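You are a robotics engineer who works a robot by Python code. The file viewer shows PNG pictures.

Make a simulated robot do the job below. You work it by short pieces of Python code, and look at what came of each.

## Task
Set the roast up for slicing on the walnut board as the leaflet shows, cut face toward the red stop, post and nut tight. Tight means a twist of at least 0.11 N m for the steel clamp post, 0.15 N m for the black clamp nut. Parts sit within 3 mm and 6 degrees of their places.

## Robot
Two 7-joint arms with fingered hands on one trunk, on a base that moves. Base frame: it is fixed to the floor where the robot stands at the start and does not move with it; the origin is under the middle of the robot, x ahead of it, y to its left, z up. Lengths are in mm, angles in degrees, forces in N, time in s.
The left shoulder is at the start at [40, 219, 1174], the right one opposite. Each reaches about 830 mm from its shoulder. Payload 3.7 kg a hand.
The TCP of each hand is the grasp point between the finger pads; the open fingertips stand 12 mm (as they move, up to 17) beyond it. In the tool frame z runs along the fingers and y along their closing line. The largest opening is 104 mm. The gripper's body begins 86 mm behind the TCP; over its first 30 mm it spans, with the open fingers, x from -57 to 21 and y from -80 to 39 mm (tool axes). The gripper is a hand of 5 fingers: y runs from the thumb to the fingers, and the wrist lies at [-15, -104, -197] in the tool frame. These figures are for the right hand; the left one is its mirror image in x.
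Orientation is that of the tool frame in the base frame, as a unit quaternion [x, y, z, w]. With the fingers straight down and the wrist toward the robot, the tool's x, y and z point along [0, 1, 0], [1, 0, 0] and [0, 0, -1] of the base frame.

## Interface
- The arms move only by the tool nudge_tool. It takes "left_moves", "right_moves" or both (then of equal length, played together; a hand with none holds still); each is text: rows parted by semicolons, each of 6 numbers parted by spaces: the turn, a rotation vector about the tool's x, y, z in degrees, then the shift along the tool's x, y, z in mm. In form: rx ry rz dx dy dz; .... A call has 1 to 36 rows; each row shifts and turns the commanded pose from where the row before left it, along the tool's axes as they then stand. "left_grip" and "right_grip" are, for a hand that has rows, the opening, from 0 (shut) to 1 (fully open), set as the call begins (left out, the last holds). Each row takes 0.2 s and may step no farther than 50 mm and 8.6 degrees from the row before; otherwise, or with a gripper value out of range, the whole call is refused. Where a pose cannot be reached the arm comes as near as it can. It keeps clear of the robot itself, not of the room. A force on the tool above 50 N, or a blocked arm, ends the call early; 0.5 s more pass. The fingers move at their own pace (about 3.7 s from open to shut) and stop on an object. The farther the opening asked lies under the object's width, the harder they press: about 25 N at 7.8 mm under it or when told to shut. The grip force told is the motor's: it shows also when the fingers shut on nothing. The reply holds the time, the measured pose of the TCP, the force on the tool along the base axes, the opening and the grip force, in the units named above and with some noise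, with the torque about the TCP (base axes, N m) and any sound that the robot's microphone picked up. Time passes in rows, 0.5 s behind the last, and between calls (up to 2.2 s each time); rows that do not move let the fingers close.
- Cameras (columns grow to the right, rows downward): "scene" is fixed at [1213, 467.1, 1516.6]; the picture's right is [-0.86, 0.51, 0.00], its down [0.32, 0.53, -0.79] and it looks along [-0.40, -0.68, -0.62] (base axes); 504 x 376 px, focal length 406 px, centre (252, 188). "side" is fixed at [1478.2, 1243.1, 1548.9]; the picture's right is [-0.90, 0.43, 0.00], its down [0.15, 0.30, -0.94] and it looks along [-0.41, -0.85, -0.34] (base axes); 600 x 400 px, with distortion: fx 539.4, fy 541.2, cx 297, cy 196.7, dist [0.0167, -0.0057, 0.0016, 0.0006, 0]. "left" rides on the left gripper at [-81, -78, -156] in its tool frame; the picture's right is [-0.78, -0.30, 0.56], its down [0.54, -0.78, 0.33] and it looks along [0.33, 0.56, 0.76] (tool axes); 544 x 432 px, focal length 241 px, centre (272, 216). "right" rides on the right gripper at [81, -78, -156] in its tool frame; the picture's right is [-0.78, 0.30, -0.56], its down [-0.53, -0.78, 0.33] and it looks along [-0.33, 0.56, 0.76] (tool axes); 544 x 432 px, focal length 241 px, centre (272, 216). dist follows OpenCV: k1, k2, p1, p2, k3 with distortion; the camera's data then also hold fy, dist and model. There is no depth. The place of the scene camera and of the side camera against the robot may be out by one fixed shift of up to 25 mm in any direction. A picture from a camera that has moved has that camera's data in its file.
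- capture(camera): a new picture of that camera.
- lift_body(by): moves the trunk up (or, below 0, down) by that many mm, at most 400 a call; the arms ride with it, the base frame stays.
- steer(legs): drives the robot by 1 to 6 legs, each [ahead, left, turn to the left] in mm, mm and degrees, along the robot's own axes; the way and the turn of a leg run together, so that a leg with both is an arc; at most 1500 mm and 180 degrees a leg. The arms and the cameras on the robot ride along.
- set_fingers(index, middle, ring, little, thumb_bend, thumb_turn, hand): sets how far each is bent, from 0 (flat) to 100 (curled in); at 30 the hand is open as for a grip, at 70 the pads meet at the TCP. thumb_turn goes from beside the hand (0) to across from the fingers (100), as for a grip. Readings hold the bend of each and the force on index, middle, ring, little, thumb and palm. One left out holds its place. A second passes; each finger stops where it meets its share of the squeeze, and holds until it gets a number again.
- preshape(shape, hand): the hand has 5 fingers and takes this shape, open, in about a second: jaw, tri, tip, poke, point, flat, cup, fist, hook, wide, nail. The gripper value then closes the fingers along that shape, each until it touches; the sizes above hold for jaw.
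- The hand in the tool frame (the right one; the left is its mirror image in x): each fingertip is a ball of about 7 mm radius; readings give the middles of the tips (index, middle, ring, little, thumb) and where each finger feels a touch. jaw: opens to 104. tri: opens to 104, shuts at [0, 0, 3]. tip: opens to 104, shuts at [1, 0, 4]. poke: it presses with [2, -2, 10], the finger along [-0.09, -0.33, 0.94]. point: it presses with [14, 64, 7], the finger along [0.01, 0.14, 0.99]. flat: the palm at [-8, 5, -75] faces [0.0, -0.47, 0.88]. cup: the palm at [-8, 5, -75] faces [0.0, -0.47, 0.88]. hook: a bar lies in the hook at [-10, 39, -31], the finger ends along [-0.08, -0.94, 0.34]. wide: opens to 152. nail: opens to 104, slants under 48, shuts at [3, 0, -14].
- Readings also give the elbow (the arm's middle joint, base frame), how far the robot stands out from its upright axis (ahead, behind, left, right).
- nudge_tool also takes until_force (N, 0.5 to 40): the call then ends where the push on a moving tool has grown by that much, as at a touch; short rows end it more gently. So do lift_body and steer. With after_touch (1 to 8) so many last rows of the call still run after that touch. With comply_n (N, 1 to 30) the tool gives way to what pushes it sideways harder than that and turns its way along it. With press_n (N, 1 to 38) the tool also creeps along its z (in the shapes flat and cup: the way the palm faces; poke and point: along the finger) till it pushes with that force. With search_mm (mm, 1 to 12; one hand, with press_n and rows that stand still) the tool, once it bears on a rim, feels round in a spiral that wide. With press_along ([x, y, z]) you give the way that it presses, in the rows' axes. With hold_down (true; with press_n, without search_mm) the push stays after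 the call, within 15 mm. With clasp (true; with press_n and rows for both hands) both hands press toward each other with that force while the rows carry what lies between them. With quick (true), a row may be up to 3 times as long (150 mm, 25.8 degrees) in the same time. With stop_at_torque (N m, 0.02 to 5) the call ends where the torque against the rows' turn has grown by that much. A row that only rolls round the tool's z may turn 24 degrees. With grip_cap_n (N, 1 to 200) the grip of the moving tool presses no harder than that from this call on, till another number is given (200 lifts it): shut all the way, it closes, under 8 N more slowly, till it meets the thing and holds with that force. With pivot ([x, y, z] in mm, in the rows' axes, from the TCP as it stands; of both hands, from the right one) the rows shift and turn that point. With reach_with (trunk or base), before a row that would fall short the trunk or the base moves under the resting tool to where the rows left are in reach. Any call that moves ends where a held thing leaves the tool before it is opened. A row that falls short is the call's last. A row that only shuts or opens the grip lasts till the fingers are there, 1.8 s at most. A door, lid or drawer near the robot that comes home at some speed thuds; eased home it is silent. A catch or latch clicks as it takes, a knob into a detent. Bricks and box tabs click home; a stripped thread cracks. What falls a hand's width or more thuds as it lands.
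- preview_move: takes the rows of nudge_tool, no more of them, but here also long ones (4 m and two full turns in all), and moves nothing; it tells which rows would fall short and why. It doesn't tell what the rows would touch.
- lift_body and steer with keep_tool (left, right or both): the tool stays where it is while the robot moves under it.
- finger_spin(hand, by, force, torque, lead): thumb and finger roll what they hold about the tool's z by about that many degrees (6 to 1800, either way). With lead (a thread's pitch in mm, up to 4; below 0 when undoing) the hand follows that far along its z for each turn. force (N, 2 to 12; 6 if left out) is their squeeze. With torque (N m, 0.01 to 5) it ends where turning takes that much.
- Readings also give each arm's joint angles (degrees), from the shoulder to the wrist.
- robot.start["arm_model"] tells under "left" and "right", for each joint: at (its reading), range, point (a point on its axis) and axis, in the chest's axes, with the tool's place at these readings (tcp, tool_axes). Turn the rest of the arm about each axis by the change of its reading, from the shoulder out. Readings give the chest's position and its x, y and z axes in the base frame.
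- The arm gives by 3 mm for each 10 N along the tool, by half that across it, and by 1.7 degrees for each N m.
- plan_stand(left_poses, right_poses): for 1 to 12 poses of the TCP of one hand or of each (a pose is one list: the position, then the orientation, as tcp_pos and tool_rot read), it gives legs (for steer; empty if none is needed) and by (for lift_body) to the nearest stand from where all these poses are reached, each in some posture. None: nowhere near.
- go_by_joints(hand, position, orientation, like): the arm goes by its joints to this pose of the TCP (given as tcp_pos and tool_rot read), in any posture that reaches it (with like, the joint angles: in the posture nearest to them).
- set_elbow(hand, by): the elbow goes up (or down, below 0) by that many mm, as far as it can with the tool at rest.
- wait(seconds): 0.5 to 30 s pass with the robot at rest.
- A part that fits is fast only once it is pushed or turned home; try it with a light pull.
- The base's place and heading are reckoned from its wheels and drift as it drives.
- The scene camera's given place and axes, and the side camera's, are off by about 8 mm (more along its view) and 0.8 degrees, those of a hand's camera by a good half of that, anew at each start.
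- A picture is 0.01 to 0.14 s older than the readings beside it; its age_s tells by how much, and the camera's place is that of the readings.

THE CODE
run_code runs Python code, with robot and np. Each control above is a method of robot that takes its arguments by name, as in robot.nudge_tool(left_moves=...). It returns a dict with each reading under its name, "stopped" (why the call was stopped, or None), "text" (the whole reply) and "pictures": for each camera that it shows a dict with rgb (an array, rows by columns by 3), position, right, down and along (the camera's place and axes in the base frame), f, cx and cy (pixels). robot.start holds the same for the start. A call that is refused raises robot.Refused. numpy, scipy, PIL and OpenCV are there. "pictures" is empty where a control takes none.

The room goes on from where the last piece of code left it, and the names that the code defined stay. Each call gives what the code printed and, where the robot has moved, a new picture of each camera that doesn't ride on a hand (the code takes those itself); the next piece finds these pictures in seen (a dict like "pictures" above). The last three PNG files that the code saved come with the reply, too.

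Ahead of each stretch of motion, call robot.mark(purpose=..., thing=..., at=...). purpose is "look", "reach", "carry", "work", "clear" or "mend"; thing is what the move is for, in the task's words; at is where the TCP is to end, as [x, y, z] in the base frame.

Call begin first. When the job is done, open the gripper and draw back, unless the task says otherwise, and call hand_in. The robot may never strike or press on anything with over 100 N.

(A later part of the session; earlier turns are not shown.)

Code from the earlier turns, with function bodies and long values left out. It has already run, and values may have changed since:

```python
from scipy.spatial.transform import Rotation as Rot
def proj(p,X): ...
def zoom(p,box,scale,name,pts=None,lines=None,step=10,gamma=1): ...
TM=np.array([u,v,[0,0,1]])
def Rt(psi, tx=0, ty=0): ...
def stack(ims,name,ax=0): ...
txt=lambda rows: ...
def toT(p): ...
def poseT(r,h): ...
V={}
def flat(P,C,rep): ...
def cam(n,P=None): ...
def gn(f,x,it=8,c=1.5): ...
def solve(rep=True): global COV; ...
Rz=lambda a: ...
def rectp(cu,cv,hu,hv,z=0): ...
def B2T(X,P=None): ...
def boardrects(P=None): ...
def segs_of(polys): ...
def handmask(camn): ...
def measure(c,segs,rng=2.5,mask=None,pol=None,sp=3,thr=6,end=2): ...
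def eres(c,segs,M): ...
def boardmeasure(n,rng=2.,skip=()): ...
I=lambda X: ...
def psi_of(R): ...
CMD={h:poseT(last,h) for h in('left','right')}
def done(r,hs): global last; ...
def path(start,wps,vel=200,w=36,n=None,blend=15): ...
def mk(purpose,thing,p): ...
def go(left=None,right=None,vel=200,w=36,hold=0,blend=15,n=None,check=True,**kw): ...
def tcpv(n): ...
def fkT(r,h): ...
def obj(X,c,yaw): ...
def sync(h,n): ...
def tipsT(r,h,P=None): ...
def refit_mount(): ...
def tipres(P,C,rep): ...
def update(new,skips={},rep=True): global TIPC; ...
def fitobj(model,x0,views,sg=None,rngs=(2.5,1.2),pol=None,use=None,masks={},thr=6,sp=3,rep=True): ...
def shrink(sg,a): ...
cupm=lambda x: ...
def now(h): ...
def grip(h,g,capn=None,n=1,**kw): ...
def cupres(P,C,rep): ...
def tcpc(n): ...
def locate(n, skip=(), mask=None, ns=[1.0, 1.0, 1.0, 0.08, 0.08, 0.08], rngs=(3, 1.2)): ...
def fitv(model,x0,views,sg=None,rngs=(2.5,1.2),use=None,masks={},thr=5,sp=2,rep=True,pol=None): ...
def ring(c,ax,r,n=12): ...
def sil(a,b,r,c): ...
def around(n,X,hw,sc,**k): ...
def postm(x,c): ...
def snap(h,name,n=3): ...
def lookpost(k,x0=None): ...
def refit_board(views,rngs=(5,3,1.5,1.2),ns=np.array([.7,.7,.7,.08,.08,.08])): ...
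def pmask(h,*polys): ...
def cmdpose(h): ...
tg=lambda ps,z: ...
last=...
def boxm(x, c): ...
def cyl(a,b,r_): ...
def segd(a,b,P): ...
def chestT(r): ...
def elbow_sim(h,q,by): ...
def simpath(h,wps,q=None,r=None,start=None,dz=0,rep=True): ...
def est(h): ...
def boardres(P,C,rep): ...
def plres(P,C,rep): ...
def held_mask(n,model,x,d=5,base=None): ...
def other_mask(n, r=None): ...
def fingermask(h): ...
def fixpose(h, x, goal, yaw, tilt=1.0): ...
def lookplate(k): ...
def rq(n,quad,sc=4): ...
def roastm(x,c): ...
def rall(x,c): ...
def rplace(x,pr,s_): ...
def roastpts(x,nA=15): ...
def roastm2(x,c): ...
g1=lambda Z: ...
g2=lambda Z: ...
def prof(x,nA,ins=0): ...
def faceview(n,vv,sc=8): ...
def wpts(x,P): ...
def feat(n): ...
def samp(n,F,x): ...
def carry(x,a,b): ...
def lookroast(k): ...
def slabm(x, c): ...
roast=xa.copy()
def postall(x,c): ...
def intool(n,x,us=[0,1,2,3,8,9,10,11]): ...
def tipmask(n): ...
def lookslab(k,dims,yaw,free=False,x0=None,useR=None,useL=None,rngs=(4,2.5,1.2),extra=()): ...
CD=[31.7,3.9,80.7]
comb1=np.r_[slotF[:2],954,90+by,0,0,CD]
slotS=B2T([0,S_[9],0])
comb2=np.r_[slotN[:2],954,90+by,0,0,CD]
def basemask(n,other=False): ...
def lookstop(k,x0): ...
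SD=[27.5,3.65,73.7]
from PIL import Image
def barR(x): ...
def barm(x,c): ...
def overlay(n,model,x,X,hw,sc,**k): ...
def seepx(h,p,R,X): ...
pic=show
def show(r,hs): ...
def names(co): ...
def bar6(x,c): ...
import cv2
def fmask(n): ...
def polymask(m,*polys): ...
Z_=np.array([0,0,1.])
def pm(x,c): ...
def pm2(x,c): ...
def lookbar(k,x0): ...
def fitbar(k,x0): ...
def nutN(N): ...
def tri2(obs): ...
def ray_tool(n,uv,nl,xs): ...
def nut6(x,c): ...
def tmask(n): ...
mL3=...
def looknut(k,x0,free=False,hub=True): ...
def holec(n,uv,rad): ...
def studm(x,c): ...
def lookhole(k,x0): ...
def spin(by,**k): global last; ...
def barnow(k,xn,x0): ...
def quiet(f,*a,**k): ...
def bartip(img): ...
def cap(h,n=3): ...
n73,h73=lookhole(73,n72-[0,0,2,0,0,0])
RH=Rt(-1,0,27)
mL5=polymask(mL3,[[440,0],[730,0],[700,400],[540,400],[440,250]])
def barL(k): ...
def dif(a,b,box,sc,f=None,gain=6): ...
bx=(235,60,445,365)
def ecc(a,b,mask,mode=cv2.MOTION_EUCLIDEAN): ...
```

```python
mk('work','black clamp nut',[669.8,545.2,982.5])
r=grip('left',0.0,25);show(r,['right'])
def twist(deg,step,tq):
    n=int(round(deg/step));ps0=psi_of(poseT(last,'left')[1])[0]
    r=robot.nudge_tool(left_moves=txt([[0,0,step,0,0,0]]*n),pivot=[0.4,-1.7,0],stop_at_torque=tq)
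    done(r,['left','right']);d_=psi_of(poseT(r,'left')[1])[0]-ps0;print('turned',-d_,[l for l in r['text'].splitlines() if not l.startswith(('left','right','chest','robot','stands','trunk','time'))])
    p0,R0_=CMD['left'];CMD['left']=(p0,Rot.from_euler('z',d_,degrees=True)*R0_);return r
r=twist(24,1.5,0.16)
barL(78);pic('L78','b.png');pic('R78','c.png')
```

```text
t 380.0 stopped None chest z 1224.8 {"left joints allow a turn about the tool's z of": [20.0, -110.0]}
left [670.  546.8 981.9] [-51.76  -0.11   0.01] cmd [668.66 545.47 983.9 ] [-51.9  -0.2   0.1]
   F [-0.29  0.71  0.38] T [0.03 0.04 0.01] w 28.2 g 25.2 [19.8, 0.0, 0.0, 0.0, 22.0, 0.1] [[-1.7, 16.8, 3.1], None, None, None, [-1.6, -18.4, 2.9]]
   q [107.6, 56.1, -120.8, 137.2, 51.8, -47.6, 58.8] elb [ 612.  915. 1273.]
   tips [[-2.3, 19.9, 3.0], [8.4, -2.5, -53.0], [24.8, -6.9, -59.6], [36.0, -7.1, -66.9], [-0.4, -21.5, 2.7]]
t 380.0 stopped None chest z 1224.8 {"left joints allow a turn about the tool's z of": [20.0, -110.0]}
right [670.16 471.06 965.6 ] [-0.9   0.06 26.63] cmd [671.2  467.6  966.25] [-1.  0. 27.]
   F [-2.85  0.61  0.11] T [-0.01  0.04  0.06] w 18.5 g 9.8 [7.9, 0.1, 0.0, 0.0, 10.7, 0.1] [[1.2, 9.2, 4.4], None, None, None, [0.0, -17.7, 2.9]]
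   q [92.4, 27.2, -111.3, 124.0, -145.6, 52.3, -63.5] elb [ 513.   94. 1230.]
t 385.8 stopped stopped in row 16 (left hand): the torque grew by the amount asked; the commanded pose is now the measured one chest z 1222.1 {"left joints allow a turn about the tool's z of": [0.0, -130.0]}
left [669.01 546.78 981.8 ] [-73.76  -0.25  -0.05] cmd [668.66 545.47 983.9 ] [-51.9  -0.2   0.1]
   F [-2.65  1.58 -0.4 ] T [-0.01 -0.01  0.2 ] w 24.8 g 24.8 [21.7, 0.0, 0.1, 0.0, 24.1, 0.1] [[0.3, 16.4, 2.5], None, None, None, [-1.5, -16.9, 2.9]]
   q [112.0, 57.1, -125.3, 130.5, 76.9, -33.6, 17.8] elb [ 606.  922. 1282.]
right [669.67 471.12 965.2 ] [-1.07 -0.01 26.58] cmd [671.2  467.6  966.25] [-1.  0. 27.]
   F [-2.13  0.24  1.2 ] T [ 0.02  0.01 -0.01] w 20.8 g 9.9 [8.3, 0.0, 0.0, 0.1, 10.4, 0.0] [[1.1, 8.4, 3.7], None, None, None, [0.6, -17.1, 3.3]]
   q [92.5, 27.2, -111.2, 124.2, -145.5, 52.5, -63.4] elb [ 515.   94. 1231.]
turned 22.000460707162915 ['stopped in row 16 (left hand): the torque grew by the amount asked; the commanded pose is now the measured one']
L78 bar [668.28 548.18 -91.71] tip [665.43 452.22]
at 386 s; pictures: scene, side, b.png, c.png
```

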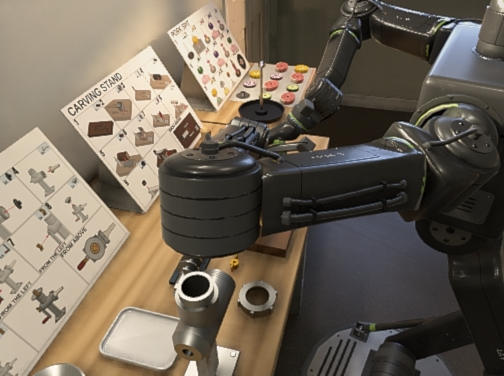

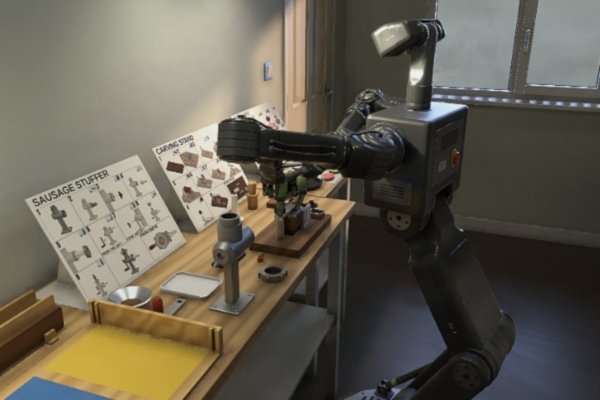

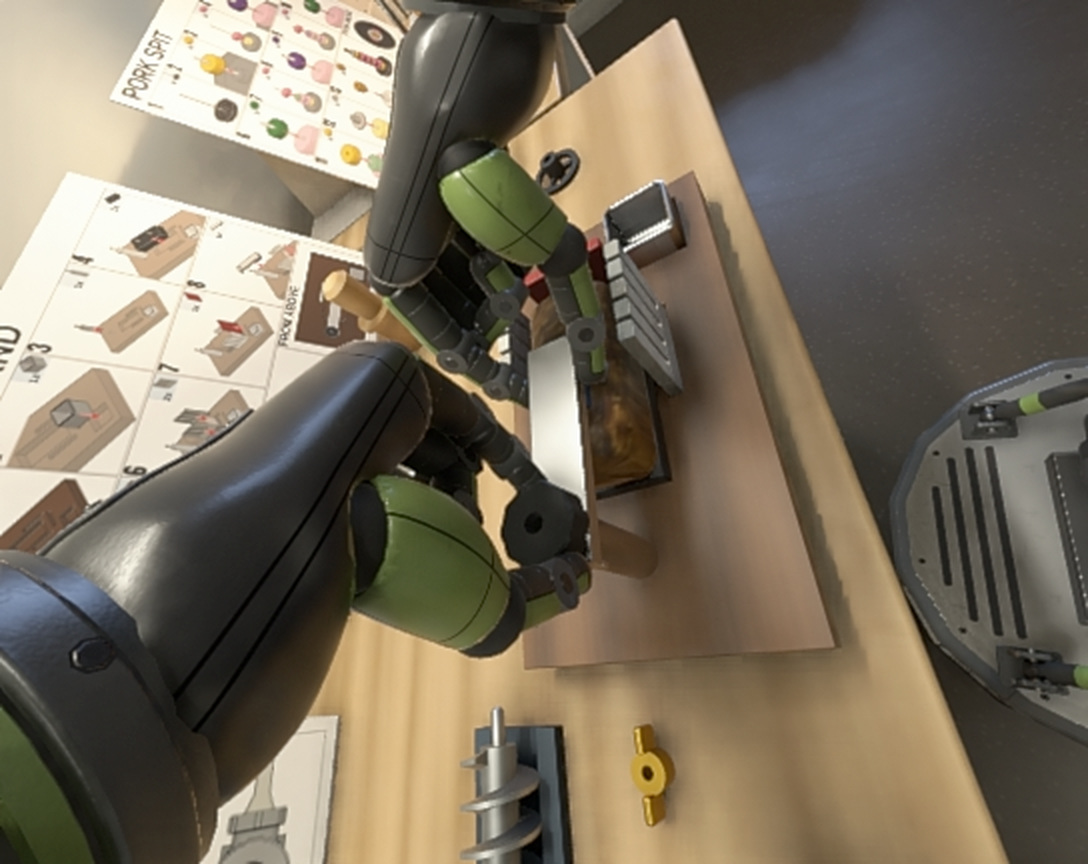

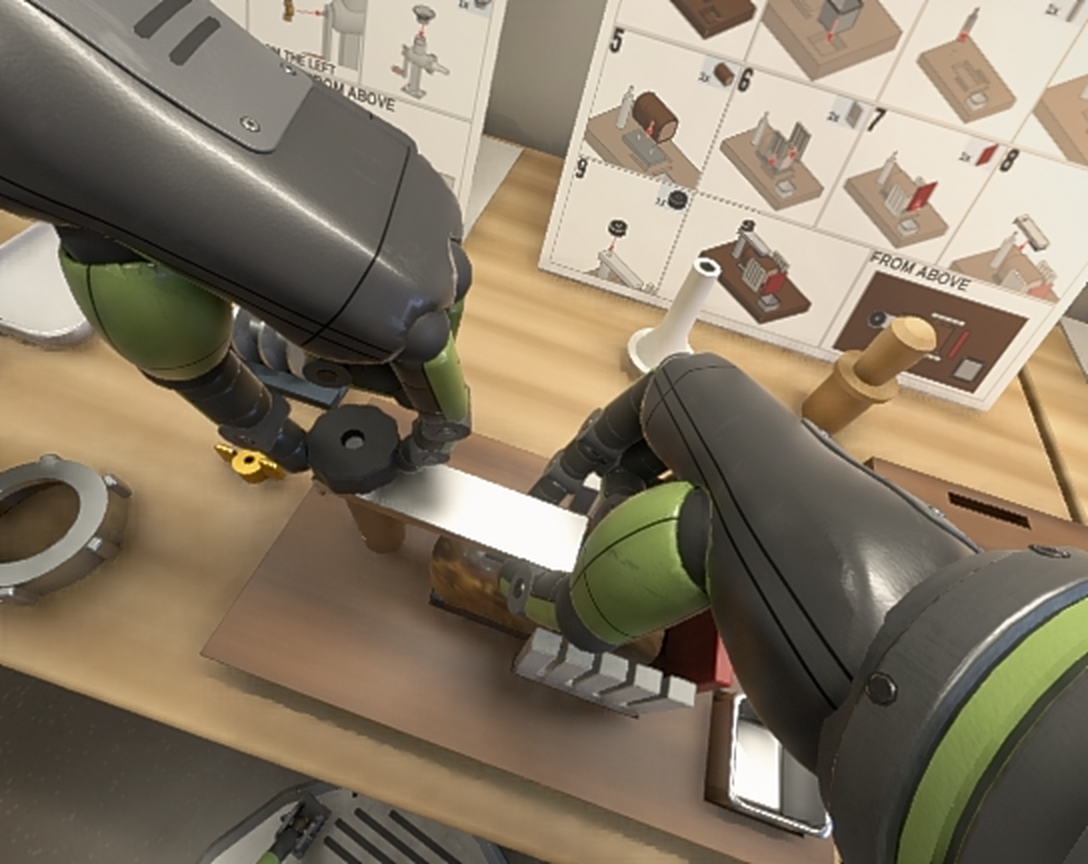

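```python
from scipy.ndimage import map_coordinates,gaussian_filter
from scipy.optimize import minimize
mR5=polymask(fmask('R75'),[[0,0],[470,250],[500,430],[440,455],[600,470],[740,600],[810,690],[840,835],[700,800],[700,720],[500,680],[420,610],[360,560],[310,490],[210,490],[0,340]])
for n in ('R75','R76','R77','R78'): locate(n,skip=(1,5),mask=mR5)
mL6=polymask(tmask('L78'),[[400,0],[580,0],[590,220],[660,175],[695,240],[640,270],[690,390],[675,490],[660,580],[590,600],[500,650],[360,280]])
locate('L78',skip=(1,5),mask=mL6)
print('roast',roast)
def surf():
    vv,aa=np.meshgrid(np.arange(478,501,0.7),np.radians(np.arange(5,55,1.3)))
    return np.stack([668-31*np.cos(aa)**0.8,vv,925+27.5*np.sin(aa)**0.8],-1)
def tex(n,X_):
    q=proj(cam(n),X_.reshape(-1,3));im=np.log(cam(n)['rgb'].astype(float)[...,0]+8)
    t=map_coordinates(im,[q[:,1]-0.5,q[:,0]-0.5],order=3).reshape(X_.shape[:2]);t=t-gaussian_filter(t,5);return t/t.std()
Xs=surf()
for a_,b_ in [('L67','L71'),('L71','L72'),('L72','L73'),('L73','L75'),('L75','L76'),('L76','L77'),('L67','L77'),('L67','L78'),('R75','R77'),('R77','R78')]:
    t0=tex(a_,Xs);o_=minimize(lambda d:-(t0*tex(b_,Xs+[d[0],d[1],0])).mean(),[0,0],method='Nelder-Mead',options=dict(initial_simplex=[[0,0],[0.7,0],[0,0.7]],xatol=0.02));print(a_,b_,o_.x,round(-o_.fun,2))
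for n in ('R77','R78'):
    best=[]
    for ph_ in (-6,3,12,21): best.append(quiet(fitv,lambda x,c:nut6(np.r_[x[0],x[1],985.3,x[2],0,0],c),[669.1,546.7,ph_],[n],rngs=(2,1.5,1.2,1.2),sp=1,thr=3).round(1))
    print(n,best)
stack([around(n,[669,546.7,985],32,10,gamma=0.5) for n in ('R77','R78')],'a.png',1)
```

```text
R75 n [-1.19  0.94  0.72 -0.04 -0.08 -0.12] 143 rms 0.33 tcp [669.12 468.96 966.28] [-0.94  0.03 26.74]
R76 n [-1.29  1.08  1.08 -0.04 -0.09 -0.1 ] 139 rms 0.28 tcp [669.7  468.93 966.16] [-0.91  0.05 26.74]
R77 n [-0.93  0.01  1.27  0.01 -0.06 -0.1 ] 142 rms 0.36 tcp [671.37 469.37 965.67] [-0.83  0.1  26.73]
R78 n [-0.11  0.83  0.46 -0.05 -0.04 -0.17] 143 rms 0.36 tcp [671.11 469.21 965.72] [-0.93  0.03 26.65]
L78 n [-0.46 -0.6  -0.98 -0.01 -0.04 -0.12] 140 rms 0.41 tcp [668.7  545.36 982.92] [-73.64  -0.35  -0.02]
roast [668.  455.6 897.8  89.4   0.    0.   50.   26.3  55.   28.    6.    2.6   2. ]
L67 L71 [-0.38  0.47] 0.99
L71 L72 [-0.06  0.17] 0.99
L72 L73 [-0.   -0.26] 0.91
L73 L75 [-0.05  0.19] 0.95
L75 L76 [ 0.04 -0.21] 0.99
L76 L77 [0.04 0.05] 0.98
L67 L77 [-0.4  0.4] 0.93
L67 L78 [0.15 0.77] 0.9
R75 R77 [0.06 0.74] 0.92
R77 R78 [ 0.03 -0.36] 0.95
R77 [array([669. , 547. , -11.3]), array([669.1, 547. ,  -3.5]), array([669. , 546.9,  22.7]), array([669. , 547. ,  24.3])]
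R78 [array([669.2, 546.9, -10.6]), array([669.3, 546.9,  10. ]), array([669.2, 546.8,  14.4]), array([669.1, 546.8,  19.4])]
at 386 s; pictures: a.png
```

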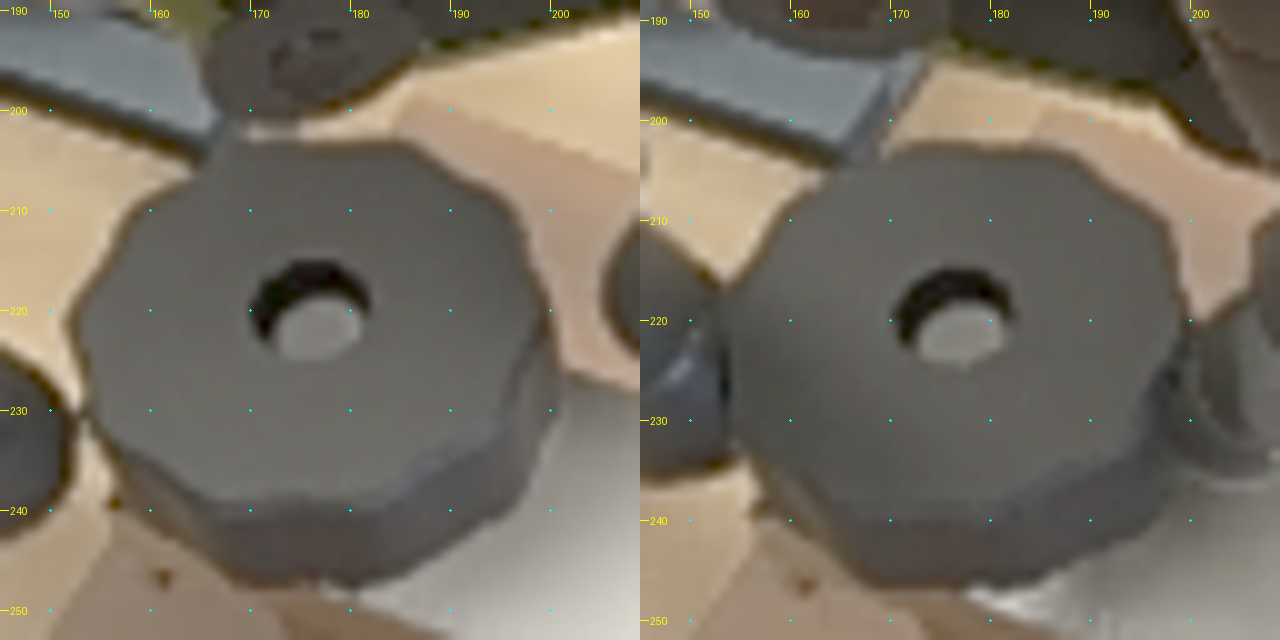

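```python
mk('clear','clamp bar',[680,350,1020])
r=grip('right',0.34);show(r,['left'])
o=robot.capture(camera='left');print([k for k in o][:12])
def tq(n=12):
    T_=[];F_=[]
    for i in range(n):
        o=robot.capture(camera='left')
        if 'left_torque' not in o: return None
        T_.append(TM@np.array(o['left_torque']));F_.append(TM@np.array(o['left_contact_force']))
    print('T',np.round(np.mean(T_,0),3).tolist(),np.round(np.std(T_,0),3).tolist(),'F',np.mean(F_,0),o['time'])
tq(8)
mL5=mL6;barL(79);pic('R79','c.png')
```

```text
t 387.1 stopped None chest z 1222.1 {"right joints allow a turn about the tool's z of": [300.0, -140.0]}
right [670.1  470.56 965.3 ] [-1.07 -0.01 26.58] cmd [671.2  467.6  966.25] [-1.  0. 27.]
   F [-0.75  0.63 -0.16] T [-0.01 -0.01 -0.02] w 37.1 g 0.0 [0.0, 0.1, 0.0, 0.0, 0.2, 0.0] 
   q [92.6, 27.3, -111.2, 124.1, -145.5, 52.4, -63.5] elb [ 513.   93. 1231.]
   tips [[0.3, 25.2, 3.3], [-9.0, -3.9, -47.9], [-24.6, -7.3, -56.7], [-36.6, -8.0, -62.7], [-0.9, -25.9, 3.2]]
t 387.1 stopped None chest z 1222.1 {"right joints allow a turn about the tool's z of": [300.0, -140.0]}
left [668.45 546.63 981.6 ] [-73.87  -0.25  -0.05] cmd [668.66 545.47 983.9 ] [-73.9  -0.2   0.1]
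   F [-3.39  1.16 -0.19] T [-0.05  0.01  0.18] w 25.3 g 25.0 [21.5, 0.0, 0.1, 0.1, 23.9, 0.0] [[0.0, 15.3, 3.9], None, None, None, [0.0, -17.2, 2.1]]
   q [112.0, 57.1, -125.3, 130.5, 76.9, -33.6, 17.7] elb [ 606.  922. 1282.]
['stopped', 'text', 'taken', 'pictures']
L79 bar [668.52 547.62 -91.71] tip [665.65 451.67]
at 387 s; pictures: scene, side, c.png
```

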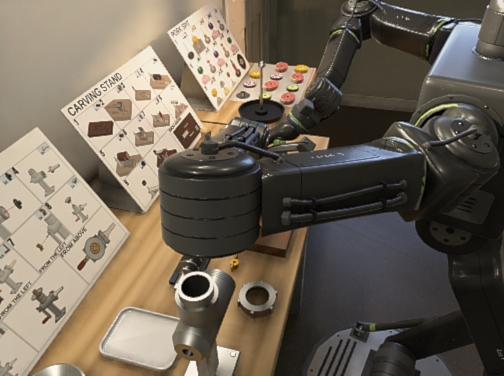

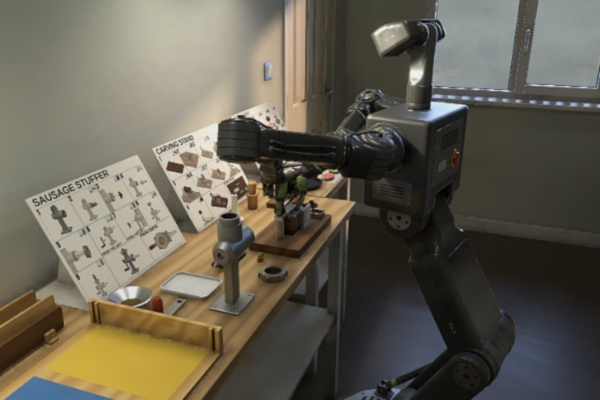

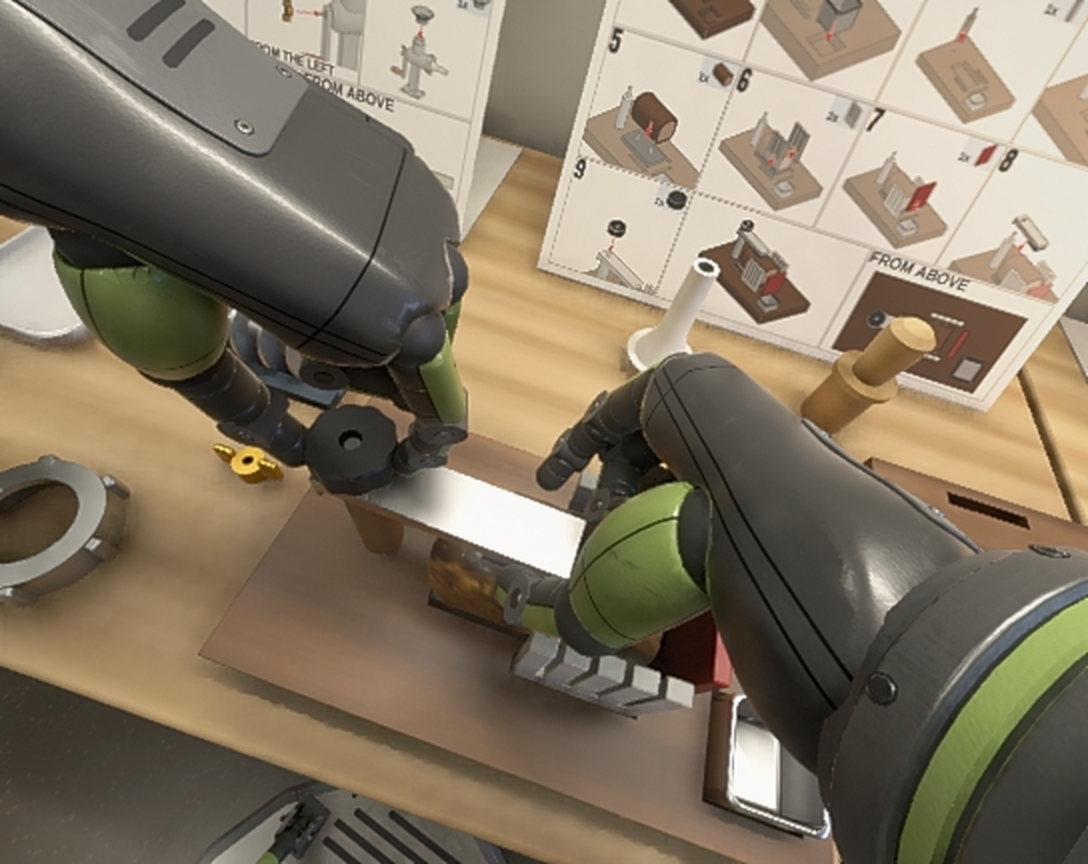

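```python
mk('work','black clamp nut',[668.5,546,982])
r=twist(4,1.0,0.06)
Ts=[(TM@np.array(r['left_torque']))[2]]
for i in range(3):
    r=robot.wait(seconds=0.5);Ts.append((TM@np.array(r['left_torque']))[2])
done(r,['left']);print(Ts,np.mean(Ts))
barL(80);locate('R79',skip=(1,5),mask=mR5);locate('R80',skip=(1,5),mask=mR5)
stack([around(n,[669,546.7,985],32,8,gamma=0.5) for n in ('R78','R79','R80')],'a.png',1)
dif('R79','R80',(90,170,420,420),4).save('b.png')
```

```text
t 388.6 stopped stopped in row 4 (left hand): the torque grew by the amount asked; the commanded pose is now the measured one chest z 1224.0 {"left joints allow a turn about the tool's z of": [190.0, -140.0]}
left [668.44 546.91 981.6 ] [-76.96  -0.5   -0.09] cmd [668.66 545.47 983.9 ] [-73.9  -0.2   0.1]
   F [-1.42  0.12 -0.7 ] T [-0.03 -0.01  0.23] w 25.1 g 25.3 [23.2, 0.0, 0.1, 0.0, 23.7, 0.0] [[-0.3, 15.9, 3.5], None, None, None, [0.1, -17.6, 1.9]]
   q [108.0, 58.5, -121.2, 129.4, 81.2, -34.8, 9.8] elb [ 601.  925. 1272.]
right [670.03 470.49 965.2 ] [-1.02  0.   26.85] cmd [671.2  467.6  966.25] [-1.  0. 27.]
   F [-0.64  0.34  0.  ] T [-0.    0.01  0.02] w 36.7 g 0.1 [0.0, 0.0, 0.0, 0.0, 0.6, 0.0] [None, None, None, None, [-0.3, -18.5, 3.5]]
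   q [92.2, 27.2, -111.3, 124.1, -146.0, 52.4, -63.3] elb [ 513.   93. 1231.]
turned 3.0850375439108433 ['stopped in row 4 (left hand): the torque grew by the amount asked; the commanded pose is now the measured one']
t 390.1 stopped None chest z 1224.0 {}
left [668.37 546.84 981.6 ] [-76.85  -0.5   -0.09] cmd [668.66 545.47 983.9 ] [-76.99  -0.2    0.1 ]
   F [-0.58  1.13  0.14] T [-0.02  0.02  0.26] w 25.2 g 24.5 [22.5, 0.0, 0.0, 0.0, 24.3, 0.0] [[-0.1, 15.9, 3.2], None, None, None, [1.4, -17.6, 1.5]]
   q [108.0, 58.4, -121.1, 129.4, 80.9, -34.8, 10.1] elb [ 601.  925. 1272.]
[np.float64(0.23), np.float64(0.24), np.float64(0.26), np.float64(0.26)] 0.2475
L80 bar [668.28 548.23 -92.2 ] tip [664.59 452.3 ]
R79 n [-0.67 -0.43  0.29  0.02 -0.09 -0.1 ] 144 rms 0.34 tcp [671.56 468.87 965.21] [-0.96 -0.01 26.62]
R80 n [-0.74 -0.52  0.19  0.01 -0.09 -0.11] 142 rms 0.34 tcp [671.53 469.12 965.09] [-0.96  0.02 26.61]
at 390 s; pictures: scene, side, a.png, b.png
```

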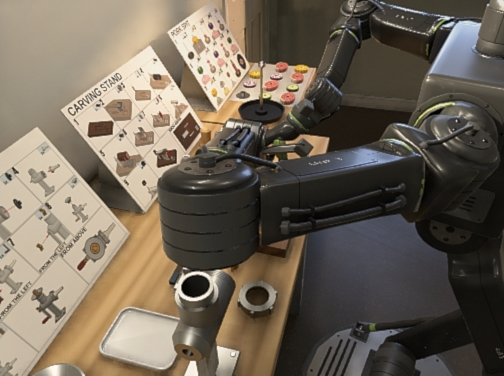

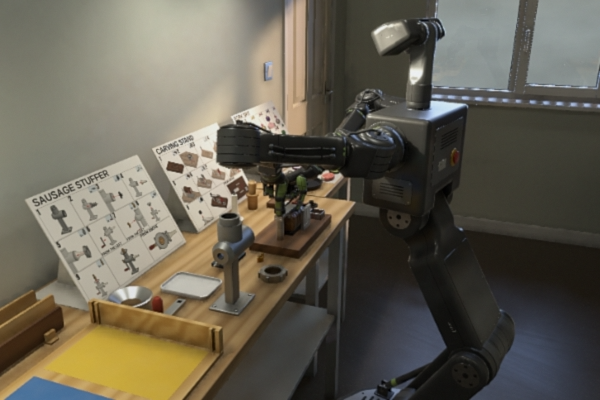

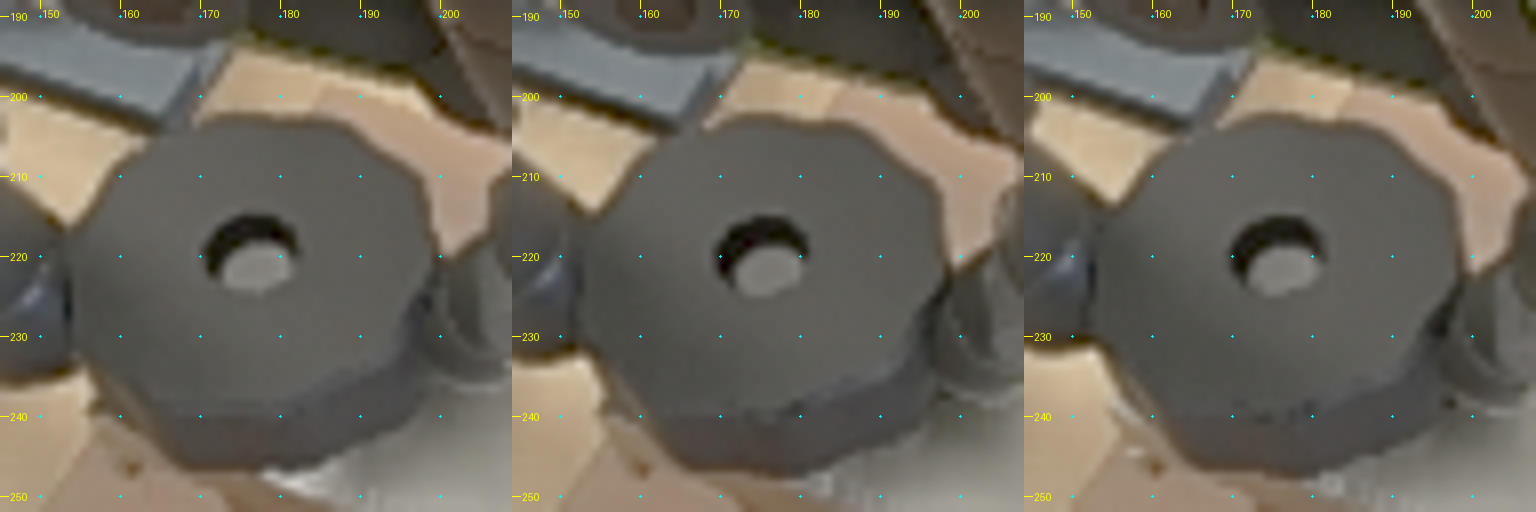

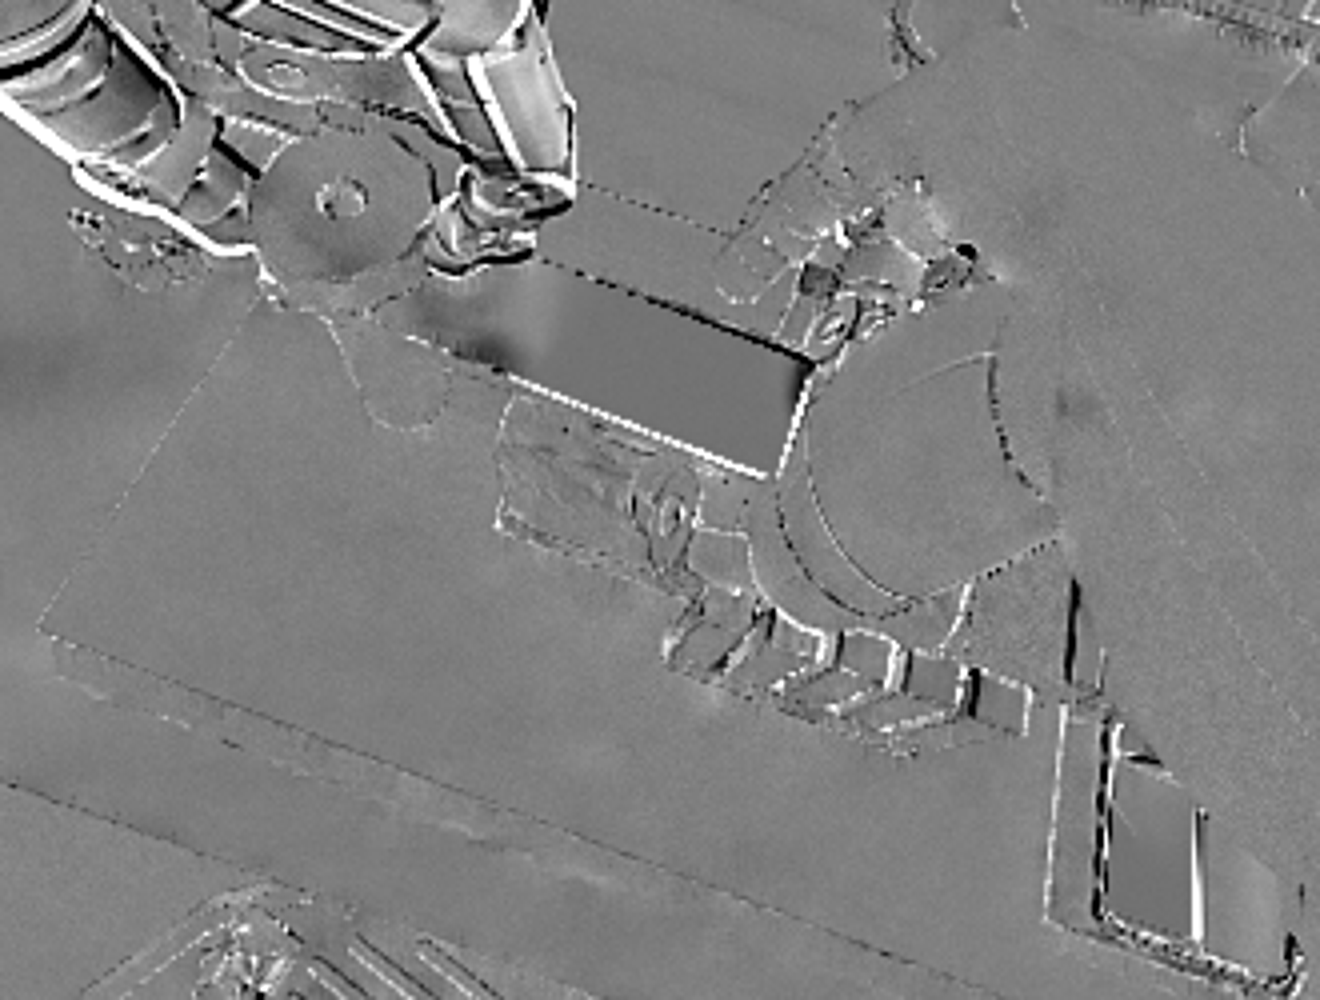

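```python
mk('clear','black clamp nut',[720,620,1050])
r=grip('left',0.48);show(r,['right'])
x81=barL(81);locate('R81',skip=(1,5),mask=mR5)
ms={'L81':np.maximum(np.maximum(held_mask('L81',nut6,n73,6),tmask('L81')),polymask(np.zeros((432,544),np.uint8),[[470,350],[530,350],[530,410],[470,410]],[[560,300],[610,300],[610,390],[570,390]])),'R81':polymask(np.maximum(held_mask('R81',nut6,n73,6),0),[[390,400],[490,400],[480,490],[390,490]],[[485,555],[580,575],[580,640],[485,640]],[[588,510],[620,510],[600,600],[572,590]],[[530,450],[580,450],[570,492],[530,492]])}
b81=fitv(bar6,np.r_[x81[:2],966.8,x81[2],0,0],['L81','R81'],sg=[3,3,3,6,3,1],use={n:[0,1,2,3] for n in ms},masks=ms,rngs=(3,2,1.2));print('tip',b81[:3]+barR(b81)[:,0]*96)
stack([around(n,[667,500,966],70,5,gamma=0.7,lines=list(bar6(b81,cam(n)))[:4]) for n in ms],'a.png',1)
```

```text
t 391.6 stopped None chest z 1224.0 {"left joints allow a turn about the tool's z of": [190.0, -140.0]}
left [668.75 545.36 983.7 ] [-77.32  -0.43  -0.23] cmd [668.66 545.47 983.9 ] [-76.99  -0.2    0.1 ]
   F [-0.21  0.37 -0.15] T [-0.    0.01  0.01] w 51.3 g 0.1 [0.0, 0.0, 0.0, 0.0, 0.1, 0.1] 
   q [108.0, 58.3, -121.1, 129.3, 81.6, -34.8, 9.2] elb [ 605.  927. 1270.]
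   tips [[0.2, 31.5, 4.1], [8.8, -3.0, -47.9], [24.9, -6.7, -56.2], [36.0, -8.5, -62.6], [-0.1, -33.2, 3.2]]
t 391.6 stopped None chest z 1224.0 {"left joints allow a turn about the tool's z of": [190.0, -140.0]}
right [670.47 469.51 966.3 ] [-0.91  0.02 26.74] cmd [671.2  467.6  966.25] [-1.  0. 27.]
   F [-0.75  0.27 -0.12] T [ 0.04  0.01 -0.02] w 33.2 g 0.0 [0.0, 0.0, 0.0, 0.1, 0.7, 0.1] [None, None, None, None, [0.1, -18.5, 3.6]]
   q [92.2, 27.2, -111.3, 124.1, -146.0, 52.5, -63.3] elb [ 511.   96. 1225.]
L81 bar [668.03 548.45 -91.89] tip [664.86 452.5 ]
R81 n [-0.71 -0.46  0.25  0.02 -0.1  -0.11] 144 rms 0.34 tcp [671.56 468.79 965.22] [-0.93  0.02 26.64]
fit [669.26 547.   964.37 -92.24  -0.83   0.4 ] +- [0.36 0.77 0.65 0.39 0.61 0.83] {'L81': (44, 0.18), 'R81': (40, 0.13)}
tip [665.51 451.08 965.79]
at 392 s; pictures: scene, side, a.png
```

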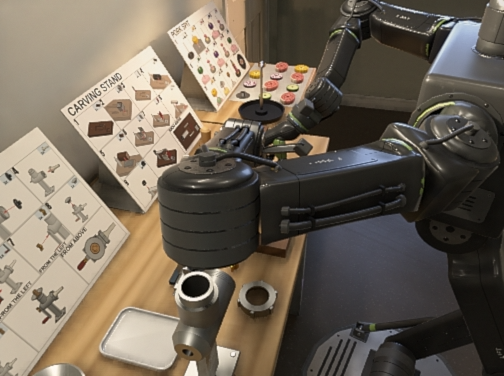

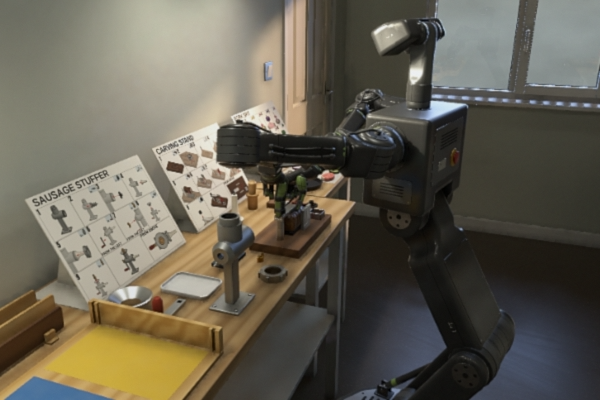

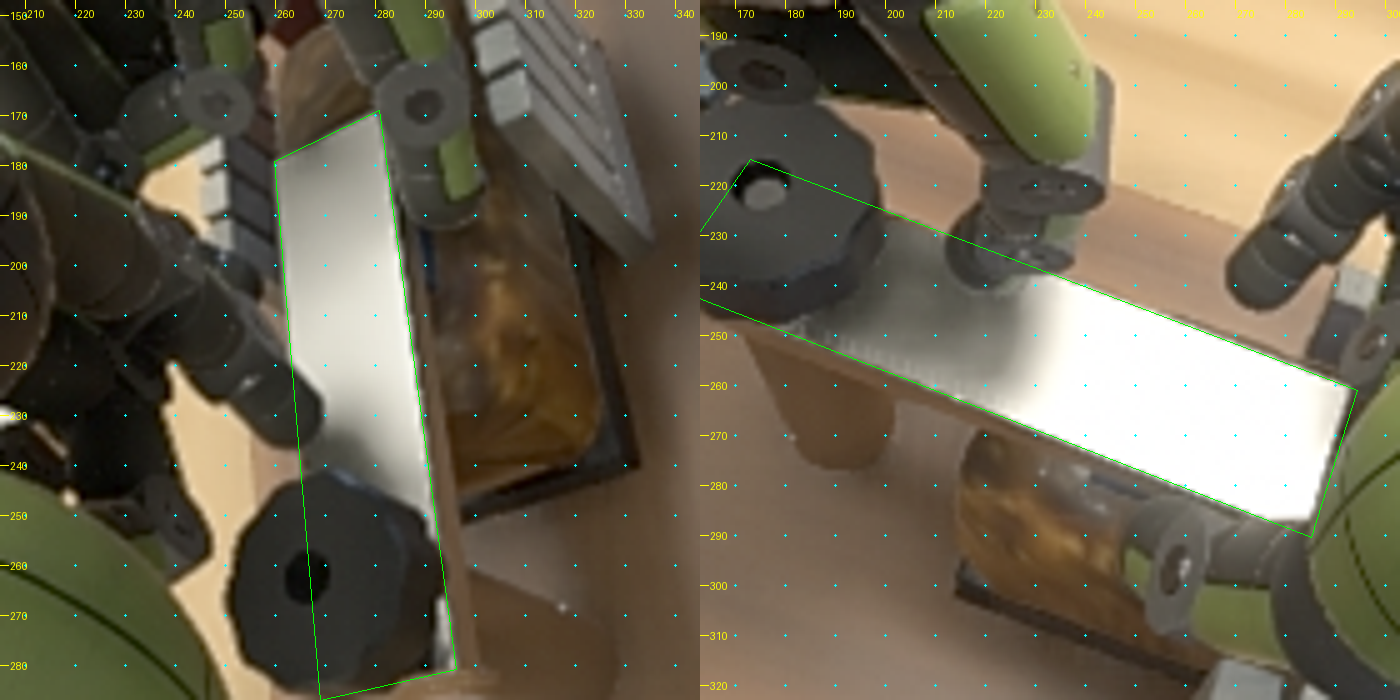

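```python
pr,Rr=CMD['right'];pl,Rl=CMD['left']
wl=[(pl+[0,0,8],Rl),(pl+[0,2,45],Rl),([760,640,1060],Rt(-80))]
wr=[(pr+[-1.2,0,8],Rr),(pr+[-1.2,-6,45],Rr),([680,350,1040],Rt(12))]
simpath('left',wl);simpath('right',wr)
r=go(left=wl,right=wr,vel=90,w=24,hold=1,right_grip=0.45,left_grip=0.6)
snap('left','L82');snap('right','R82');pic('L82','a.png');pic('R82','b.png')
```

```text
[669. 545. 992.] e 0.0 [ 109.   58. -120.  129.   83.  -36.   10.] elb [ 605.  927. 1274.] axis dist upper/fore/hand/cam [185. 150. 207. 212.] jm 15
[ 669.  547. 1029.] e 0.0 [ 114.   59. -118.  130.   91.  -40.    6.] elb [ 596.  933. 1288.] axis dist upper/fore/hand/cam [189. 158. 214. 222.] jm 14
[ 760  640 1060] e 0.1 [ 114.   68. -113.  109.  118.  -55.  -34.] elb [ 563.  966. 1270.] axis dist upper/fore/hand/cam [203. 172. 186. 197.] jm 15
[670. 468. 974.] e 0.0 [  93.   28. -111.  125. -144.   52.  -64.] elb [ 511.   93. 1235.] axis dist upper/fore/hand/cam [668. 460. 341. 357.] jm 18
[ 670.  462. 1011.] e 0.0 [  99.   30. -109.  127. -137.   51.  -66.] elb [ 503.   86. 1265.] axis dist upper/fore/hand/cam [668. 466. 345. 364.] jm 17
[ 680  350 1040] e 0.0 [ 119.   35. -120.  125. -116.   51. -104.] elb [ 457.   72. 1348.] axis dist upper/fore/hand/cam [668. 485. 356. 385.] jm 17
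t 394.8 stopped None chest z 1224.8 {"left joints allow a turn about the tool's z of": [150.0, -180.0], "right joints allow a turn about the tool's z of": [320.0, -30.0]}
left [ 760.7  639.1 1057.6] [-80.22  -0.29  -0.15] cmd [ 760.  640. 1060.] [-80.   0.   0.]
   F [ 0.36 -0.21 -0.6 ] T [ 0.01 -0.01  0.02] w 59.0 g 0.0 [0.0, 0.0, 0.0, 0.0, 0.0, 0.1] 
   q [112.4, 68.9, -111.6, 108.9, 117.7, -54.8, -34.9] elb [ 560.  965. 1268.]
right [ 678.55  350.98 1040.1 ] [11.98  0.36 -0.2 ] cmd [ 680.  350. 1040.] [12.  0.  0.]
   F [0.35 0.08 0.1 ] T [ 0.03 -0.01 -0.02] w 45.7 g 0.1 [0.1, 0.0, 0.0, 0.1, 0.0, 0.0] 
   q [118.4, 34.6, -119.1, 125.4, -116.2, 52.2, -103.5] elb [ 459.   69. 1349.]
at 395 s; pictures: scene, side, a.png, b.png
```

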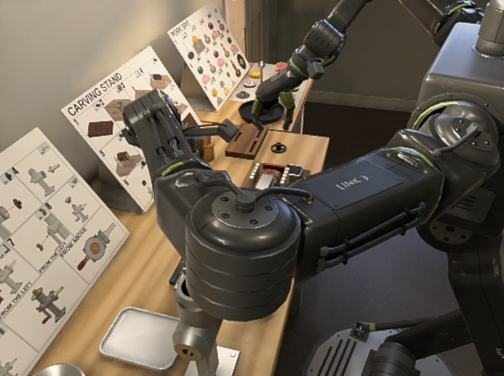

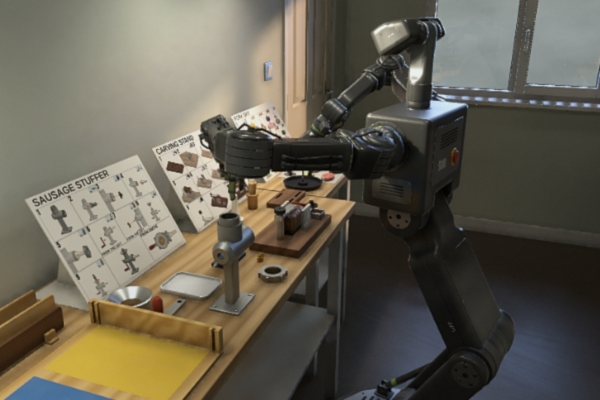

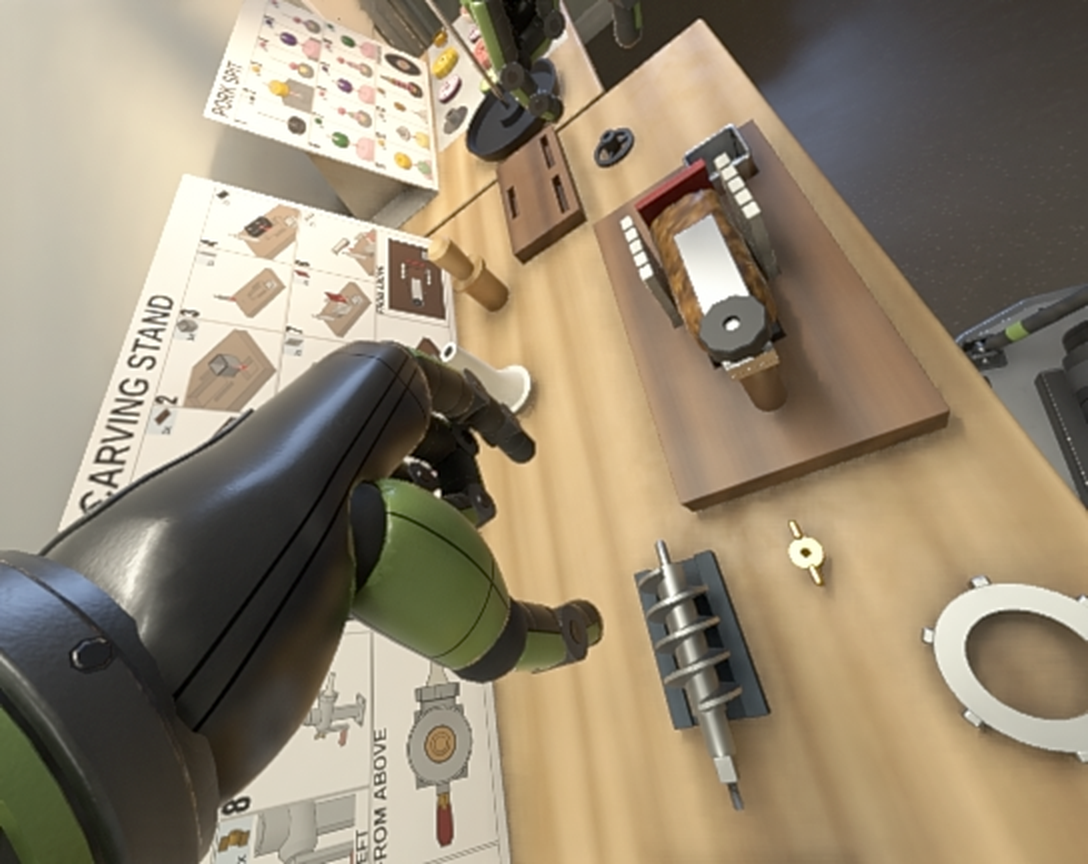

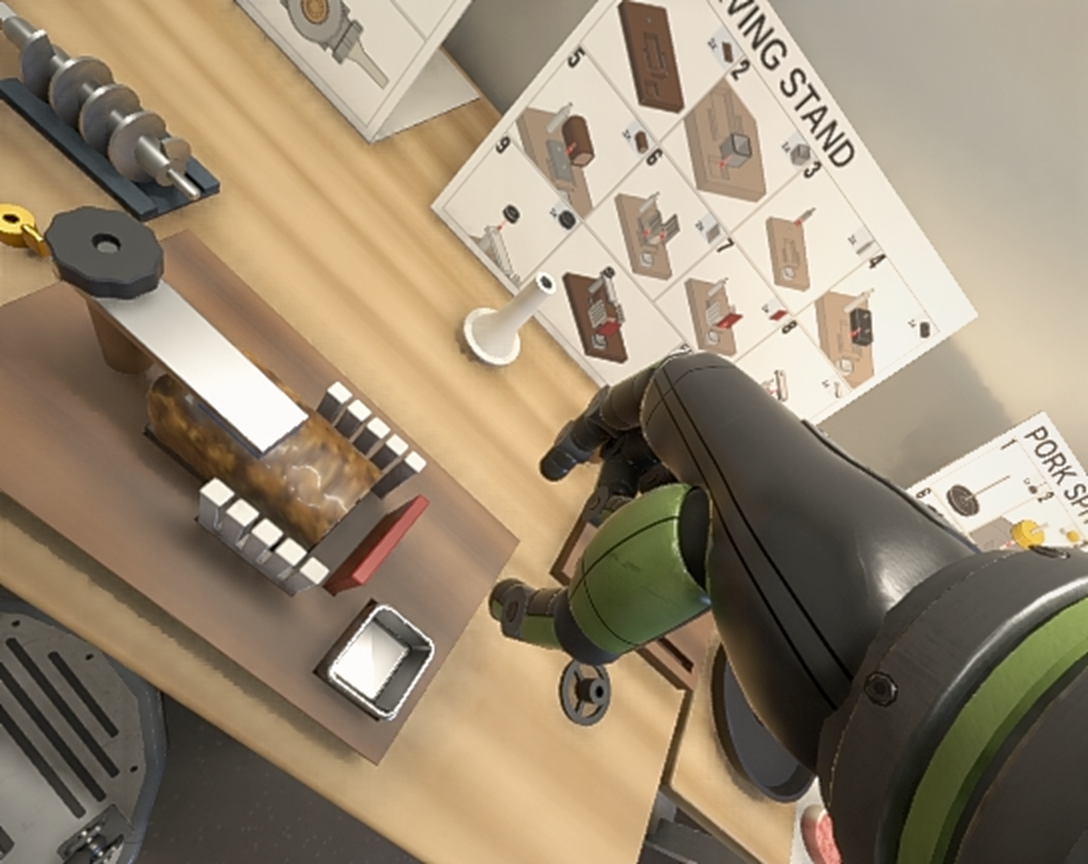

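```python
Zm=np.zeros((432,544),np.uint8)
locate('L82',skip=(1,5),mask=polymask(tmask('L82'),[[612,215],[680,150],[735,115],[760,170],[790,340],[790,415],[740,415],[670,330]]))
locate('R82',skip=(1,5),mask=polymask(fmask('R82'),[[35,200],[170,200],[175,280],[340,375],[435,460],[435,510],[340,600],[285,600],[135,440],[75,300],[35,270]],[[308,672],[375,592],[440,645],[390,728]]))
fv=['L82','R82']
nf=fitv(lambda x,c:ring(np.array(x[:3]),Z_,16.5,16),[669,546.7,985.2],fv,rngs=(2,1.2),sp=1)
bf=fitv(bar6,[668.5,547.5,966.5,-92,0,0],fv,sg=[3,3,3,6,3,1],use={n:[0,1,2,3] for n in fv},masks={n:held_mask(n,nut6,n73,6) for n in fv},rngs=(3,2,1.2));print('bar tip',bf[:3]+barR(bf)[:,0]*96,'mid',bf[:3]+barR(bf)[:,0]*42)
sf=fitv(lambda x,c:boxm(np.r_[x,0,0,SD],c),[666.8,380.1,947,-0.7],fv,use={n:[0,1,2,3] for n in fv})
print('combs before',comb1,comb2,'slotS',slotS)
cf=[fitv(lambda x,c:boxm(np.r_[x,0,0,CD],c),np.array(cb[:4]),fv,use={n:[0,1,2,3] for n in fv}) for cb in (comb1,comb2)]
for rc in (boardrects() if not isinstance(boardrects(),dict) else boardrects().values()): print(np.array(rc).reshape(-1,3).mean(0))
t0=tex('R62',Xs);o_=minimize(lambda d:-(t0*tex('R82',Xs+[d[0],d[1],0])).mean(),[0,0],method='Nelder-Mead',options=dict(initial_simplex=[[0,0],[0.7,0],[0,0.7]],xatol=0.02));print('roast shift',o_.x,-o_.fun)
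ims=[]
for n in fv:
    ln=list(bar6(bf,cam(n)))[:4]+list(boxm(np.r_[sf,0,0,SD],cam(n)))[:4]+[s_ for q in cf for s_ in list(boxm(np.r_[q,0,0,CD],cam(n)))[:4]]
    ims.append(around(n,[665,450,940],130 if n[0]=='R' else 87,3 if n[0]=='R' else 5,gamma=0.7,lines=ln))
stack(ims,'a.png',1)
zoom(cam('R74'),(335,105,515,215),7,'b.png',gamma=0.8)
a0=Image.fromarray(robot.start['pictures']['side']['rgb']).resize((900,600));a1=Image.fromarray(seen['side']['rgb']).resize((900,600));stack([a0,a1],'c.png',1)
```

```text
L82 n [ 0.12  0.11 -0.31  0.05 -0.04 -0.09] 157 rms 0.22 tcp [ 759.92  638.91 1056.37] [-80.11  -0.44  -0.17]
R82 n [-0.49 -1.11  0.03  0.1  -0.08 -0.05] 181 rms 0.17 tcp [ 679.6   351.02 1039.24] [12.05  0.16 -0.24]
fit [668.9  546.65 985.41] +- [0.04 0.04 0.07] {'L82': (81, 0.4), 'R82': (123, 0.56)}
fit [668.25 547.75 967.85 -92.16   0.69  -0.74] +- [0.21 0.09 0.54 0.15 0.45 0.42] {'L82': (44, 0.13), 'R82': (113, 0.12)}
bar tip [664.65 451.83 966.65] mid [666.68 505.79 967.32]
fit [667.5  380.14 945.2   -0.76] +- [0.17 0.07 0.15 0.21] {'L82': (41, 0.25), 'R82': (57, 0.3)}
combs before [704.24 426.09 954.    89.3    0.     0.    31.7    3.9   80.7 ] [629.87 427.   954.    89.3    0.     0.    31.7    3.9   80.7 ] slotS [666.49 380.48 887.94]
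fit [703.87 425.67 953.62  89.84] +- [0.12 0.18 0.27 0.17] {'L82': (34, 0.22), 'R82': (64, 0.17)}
fit [630.27 426.49 953.47  89.46] +- [0.05 0.13 0.22 0.11] {'L82': (37, 0.19), 'R82': (80, 0.23)}
[683.63 476.43 887.94]
[672.73 467.05 887.94]
[705.25 432.63 887.94]
[630.88 433.54 887.94]
[672.24 381.34 887.94]
[630.45 339.69 887.94]
roast shift [0.08 0.51] 0.8872244176337626
at 395 s; pictures: a.png, b.png, c.png
```

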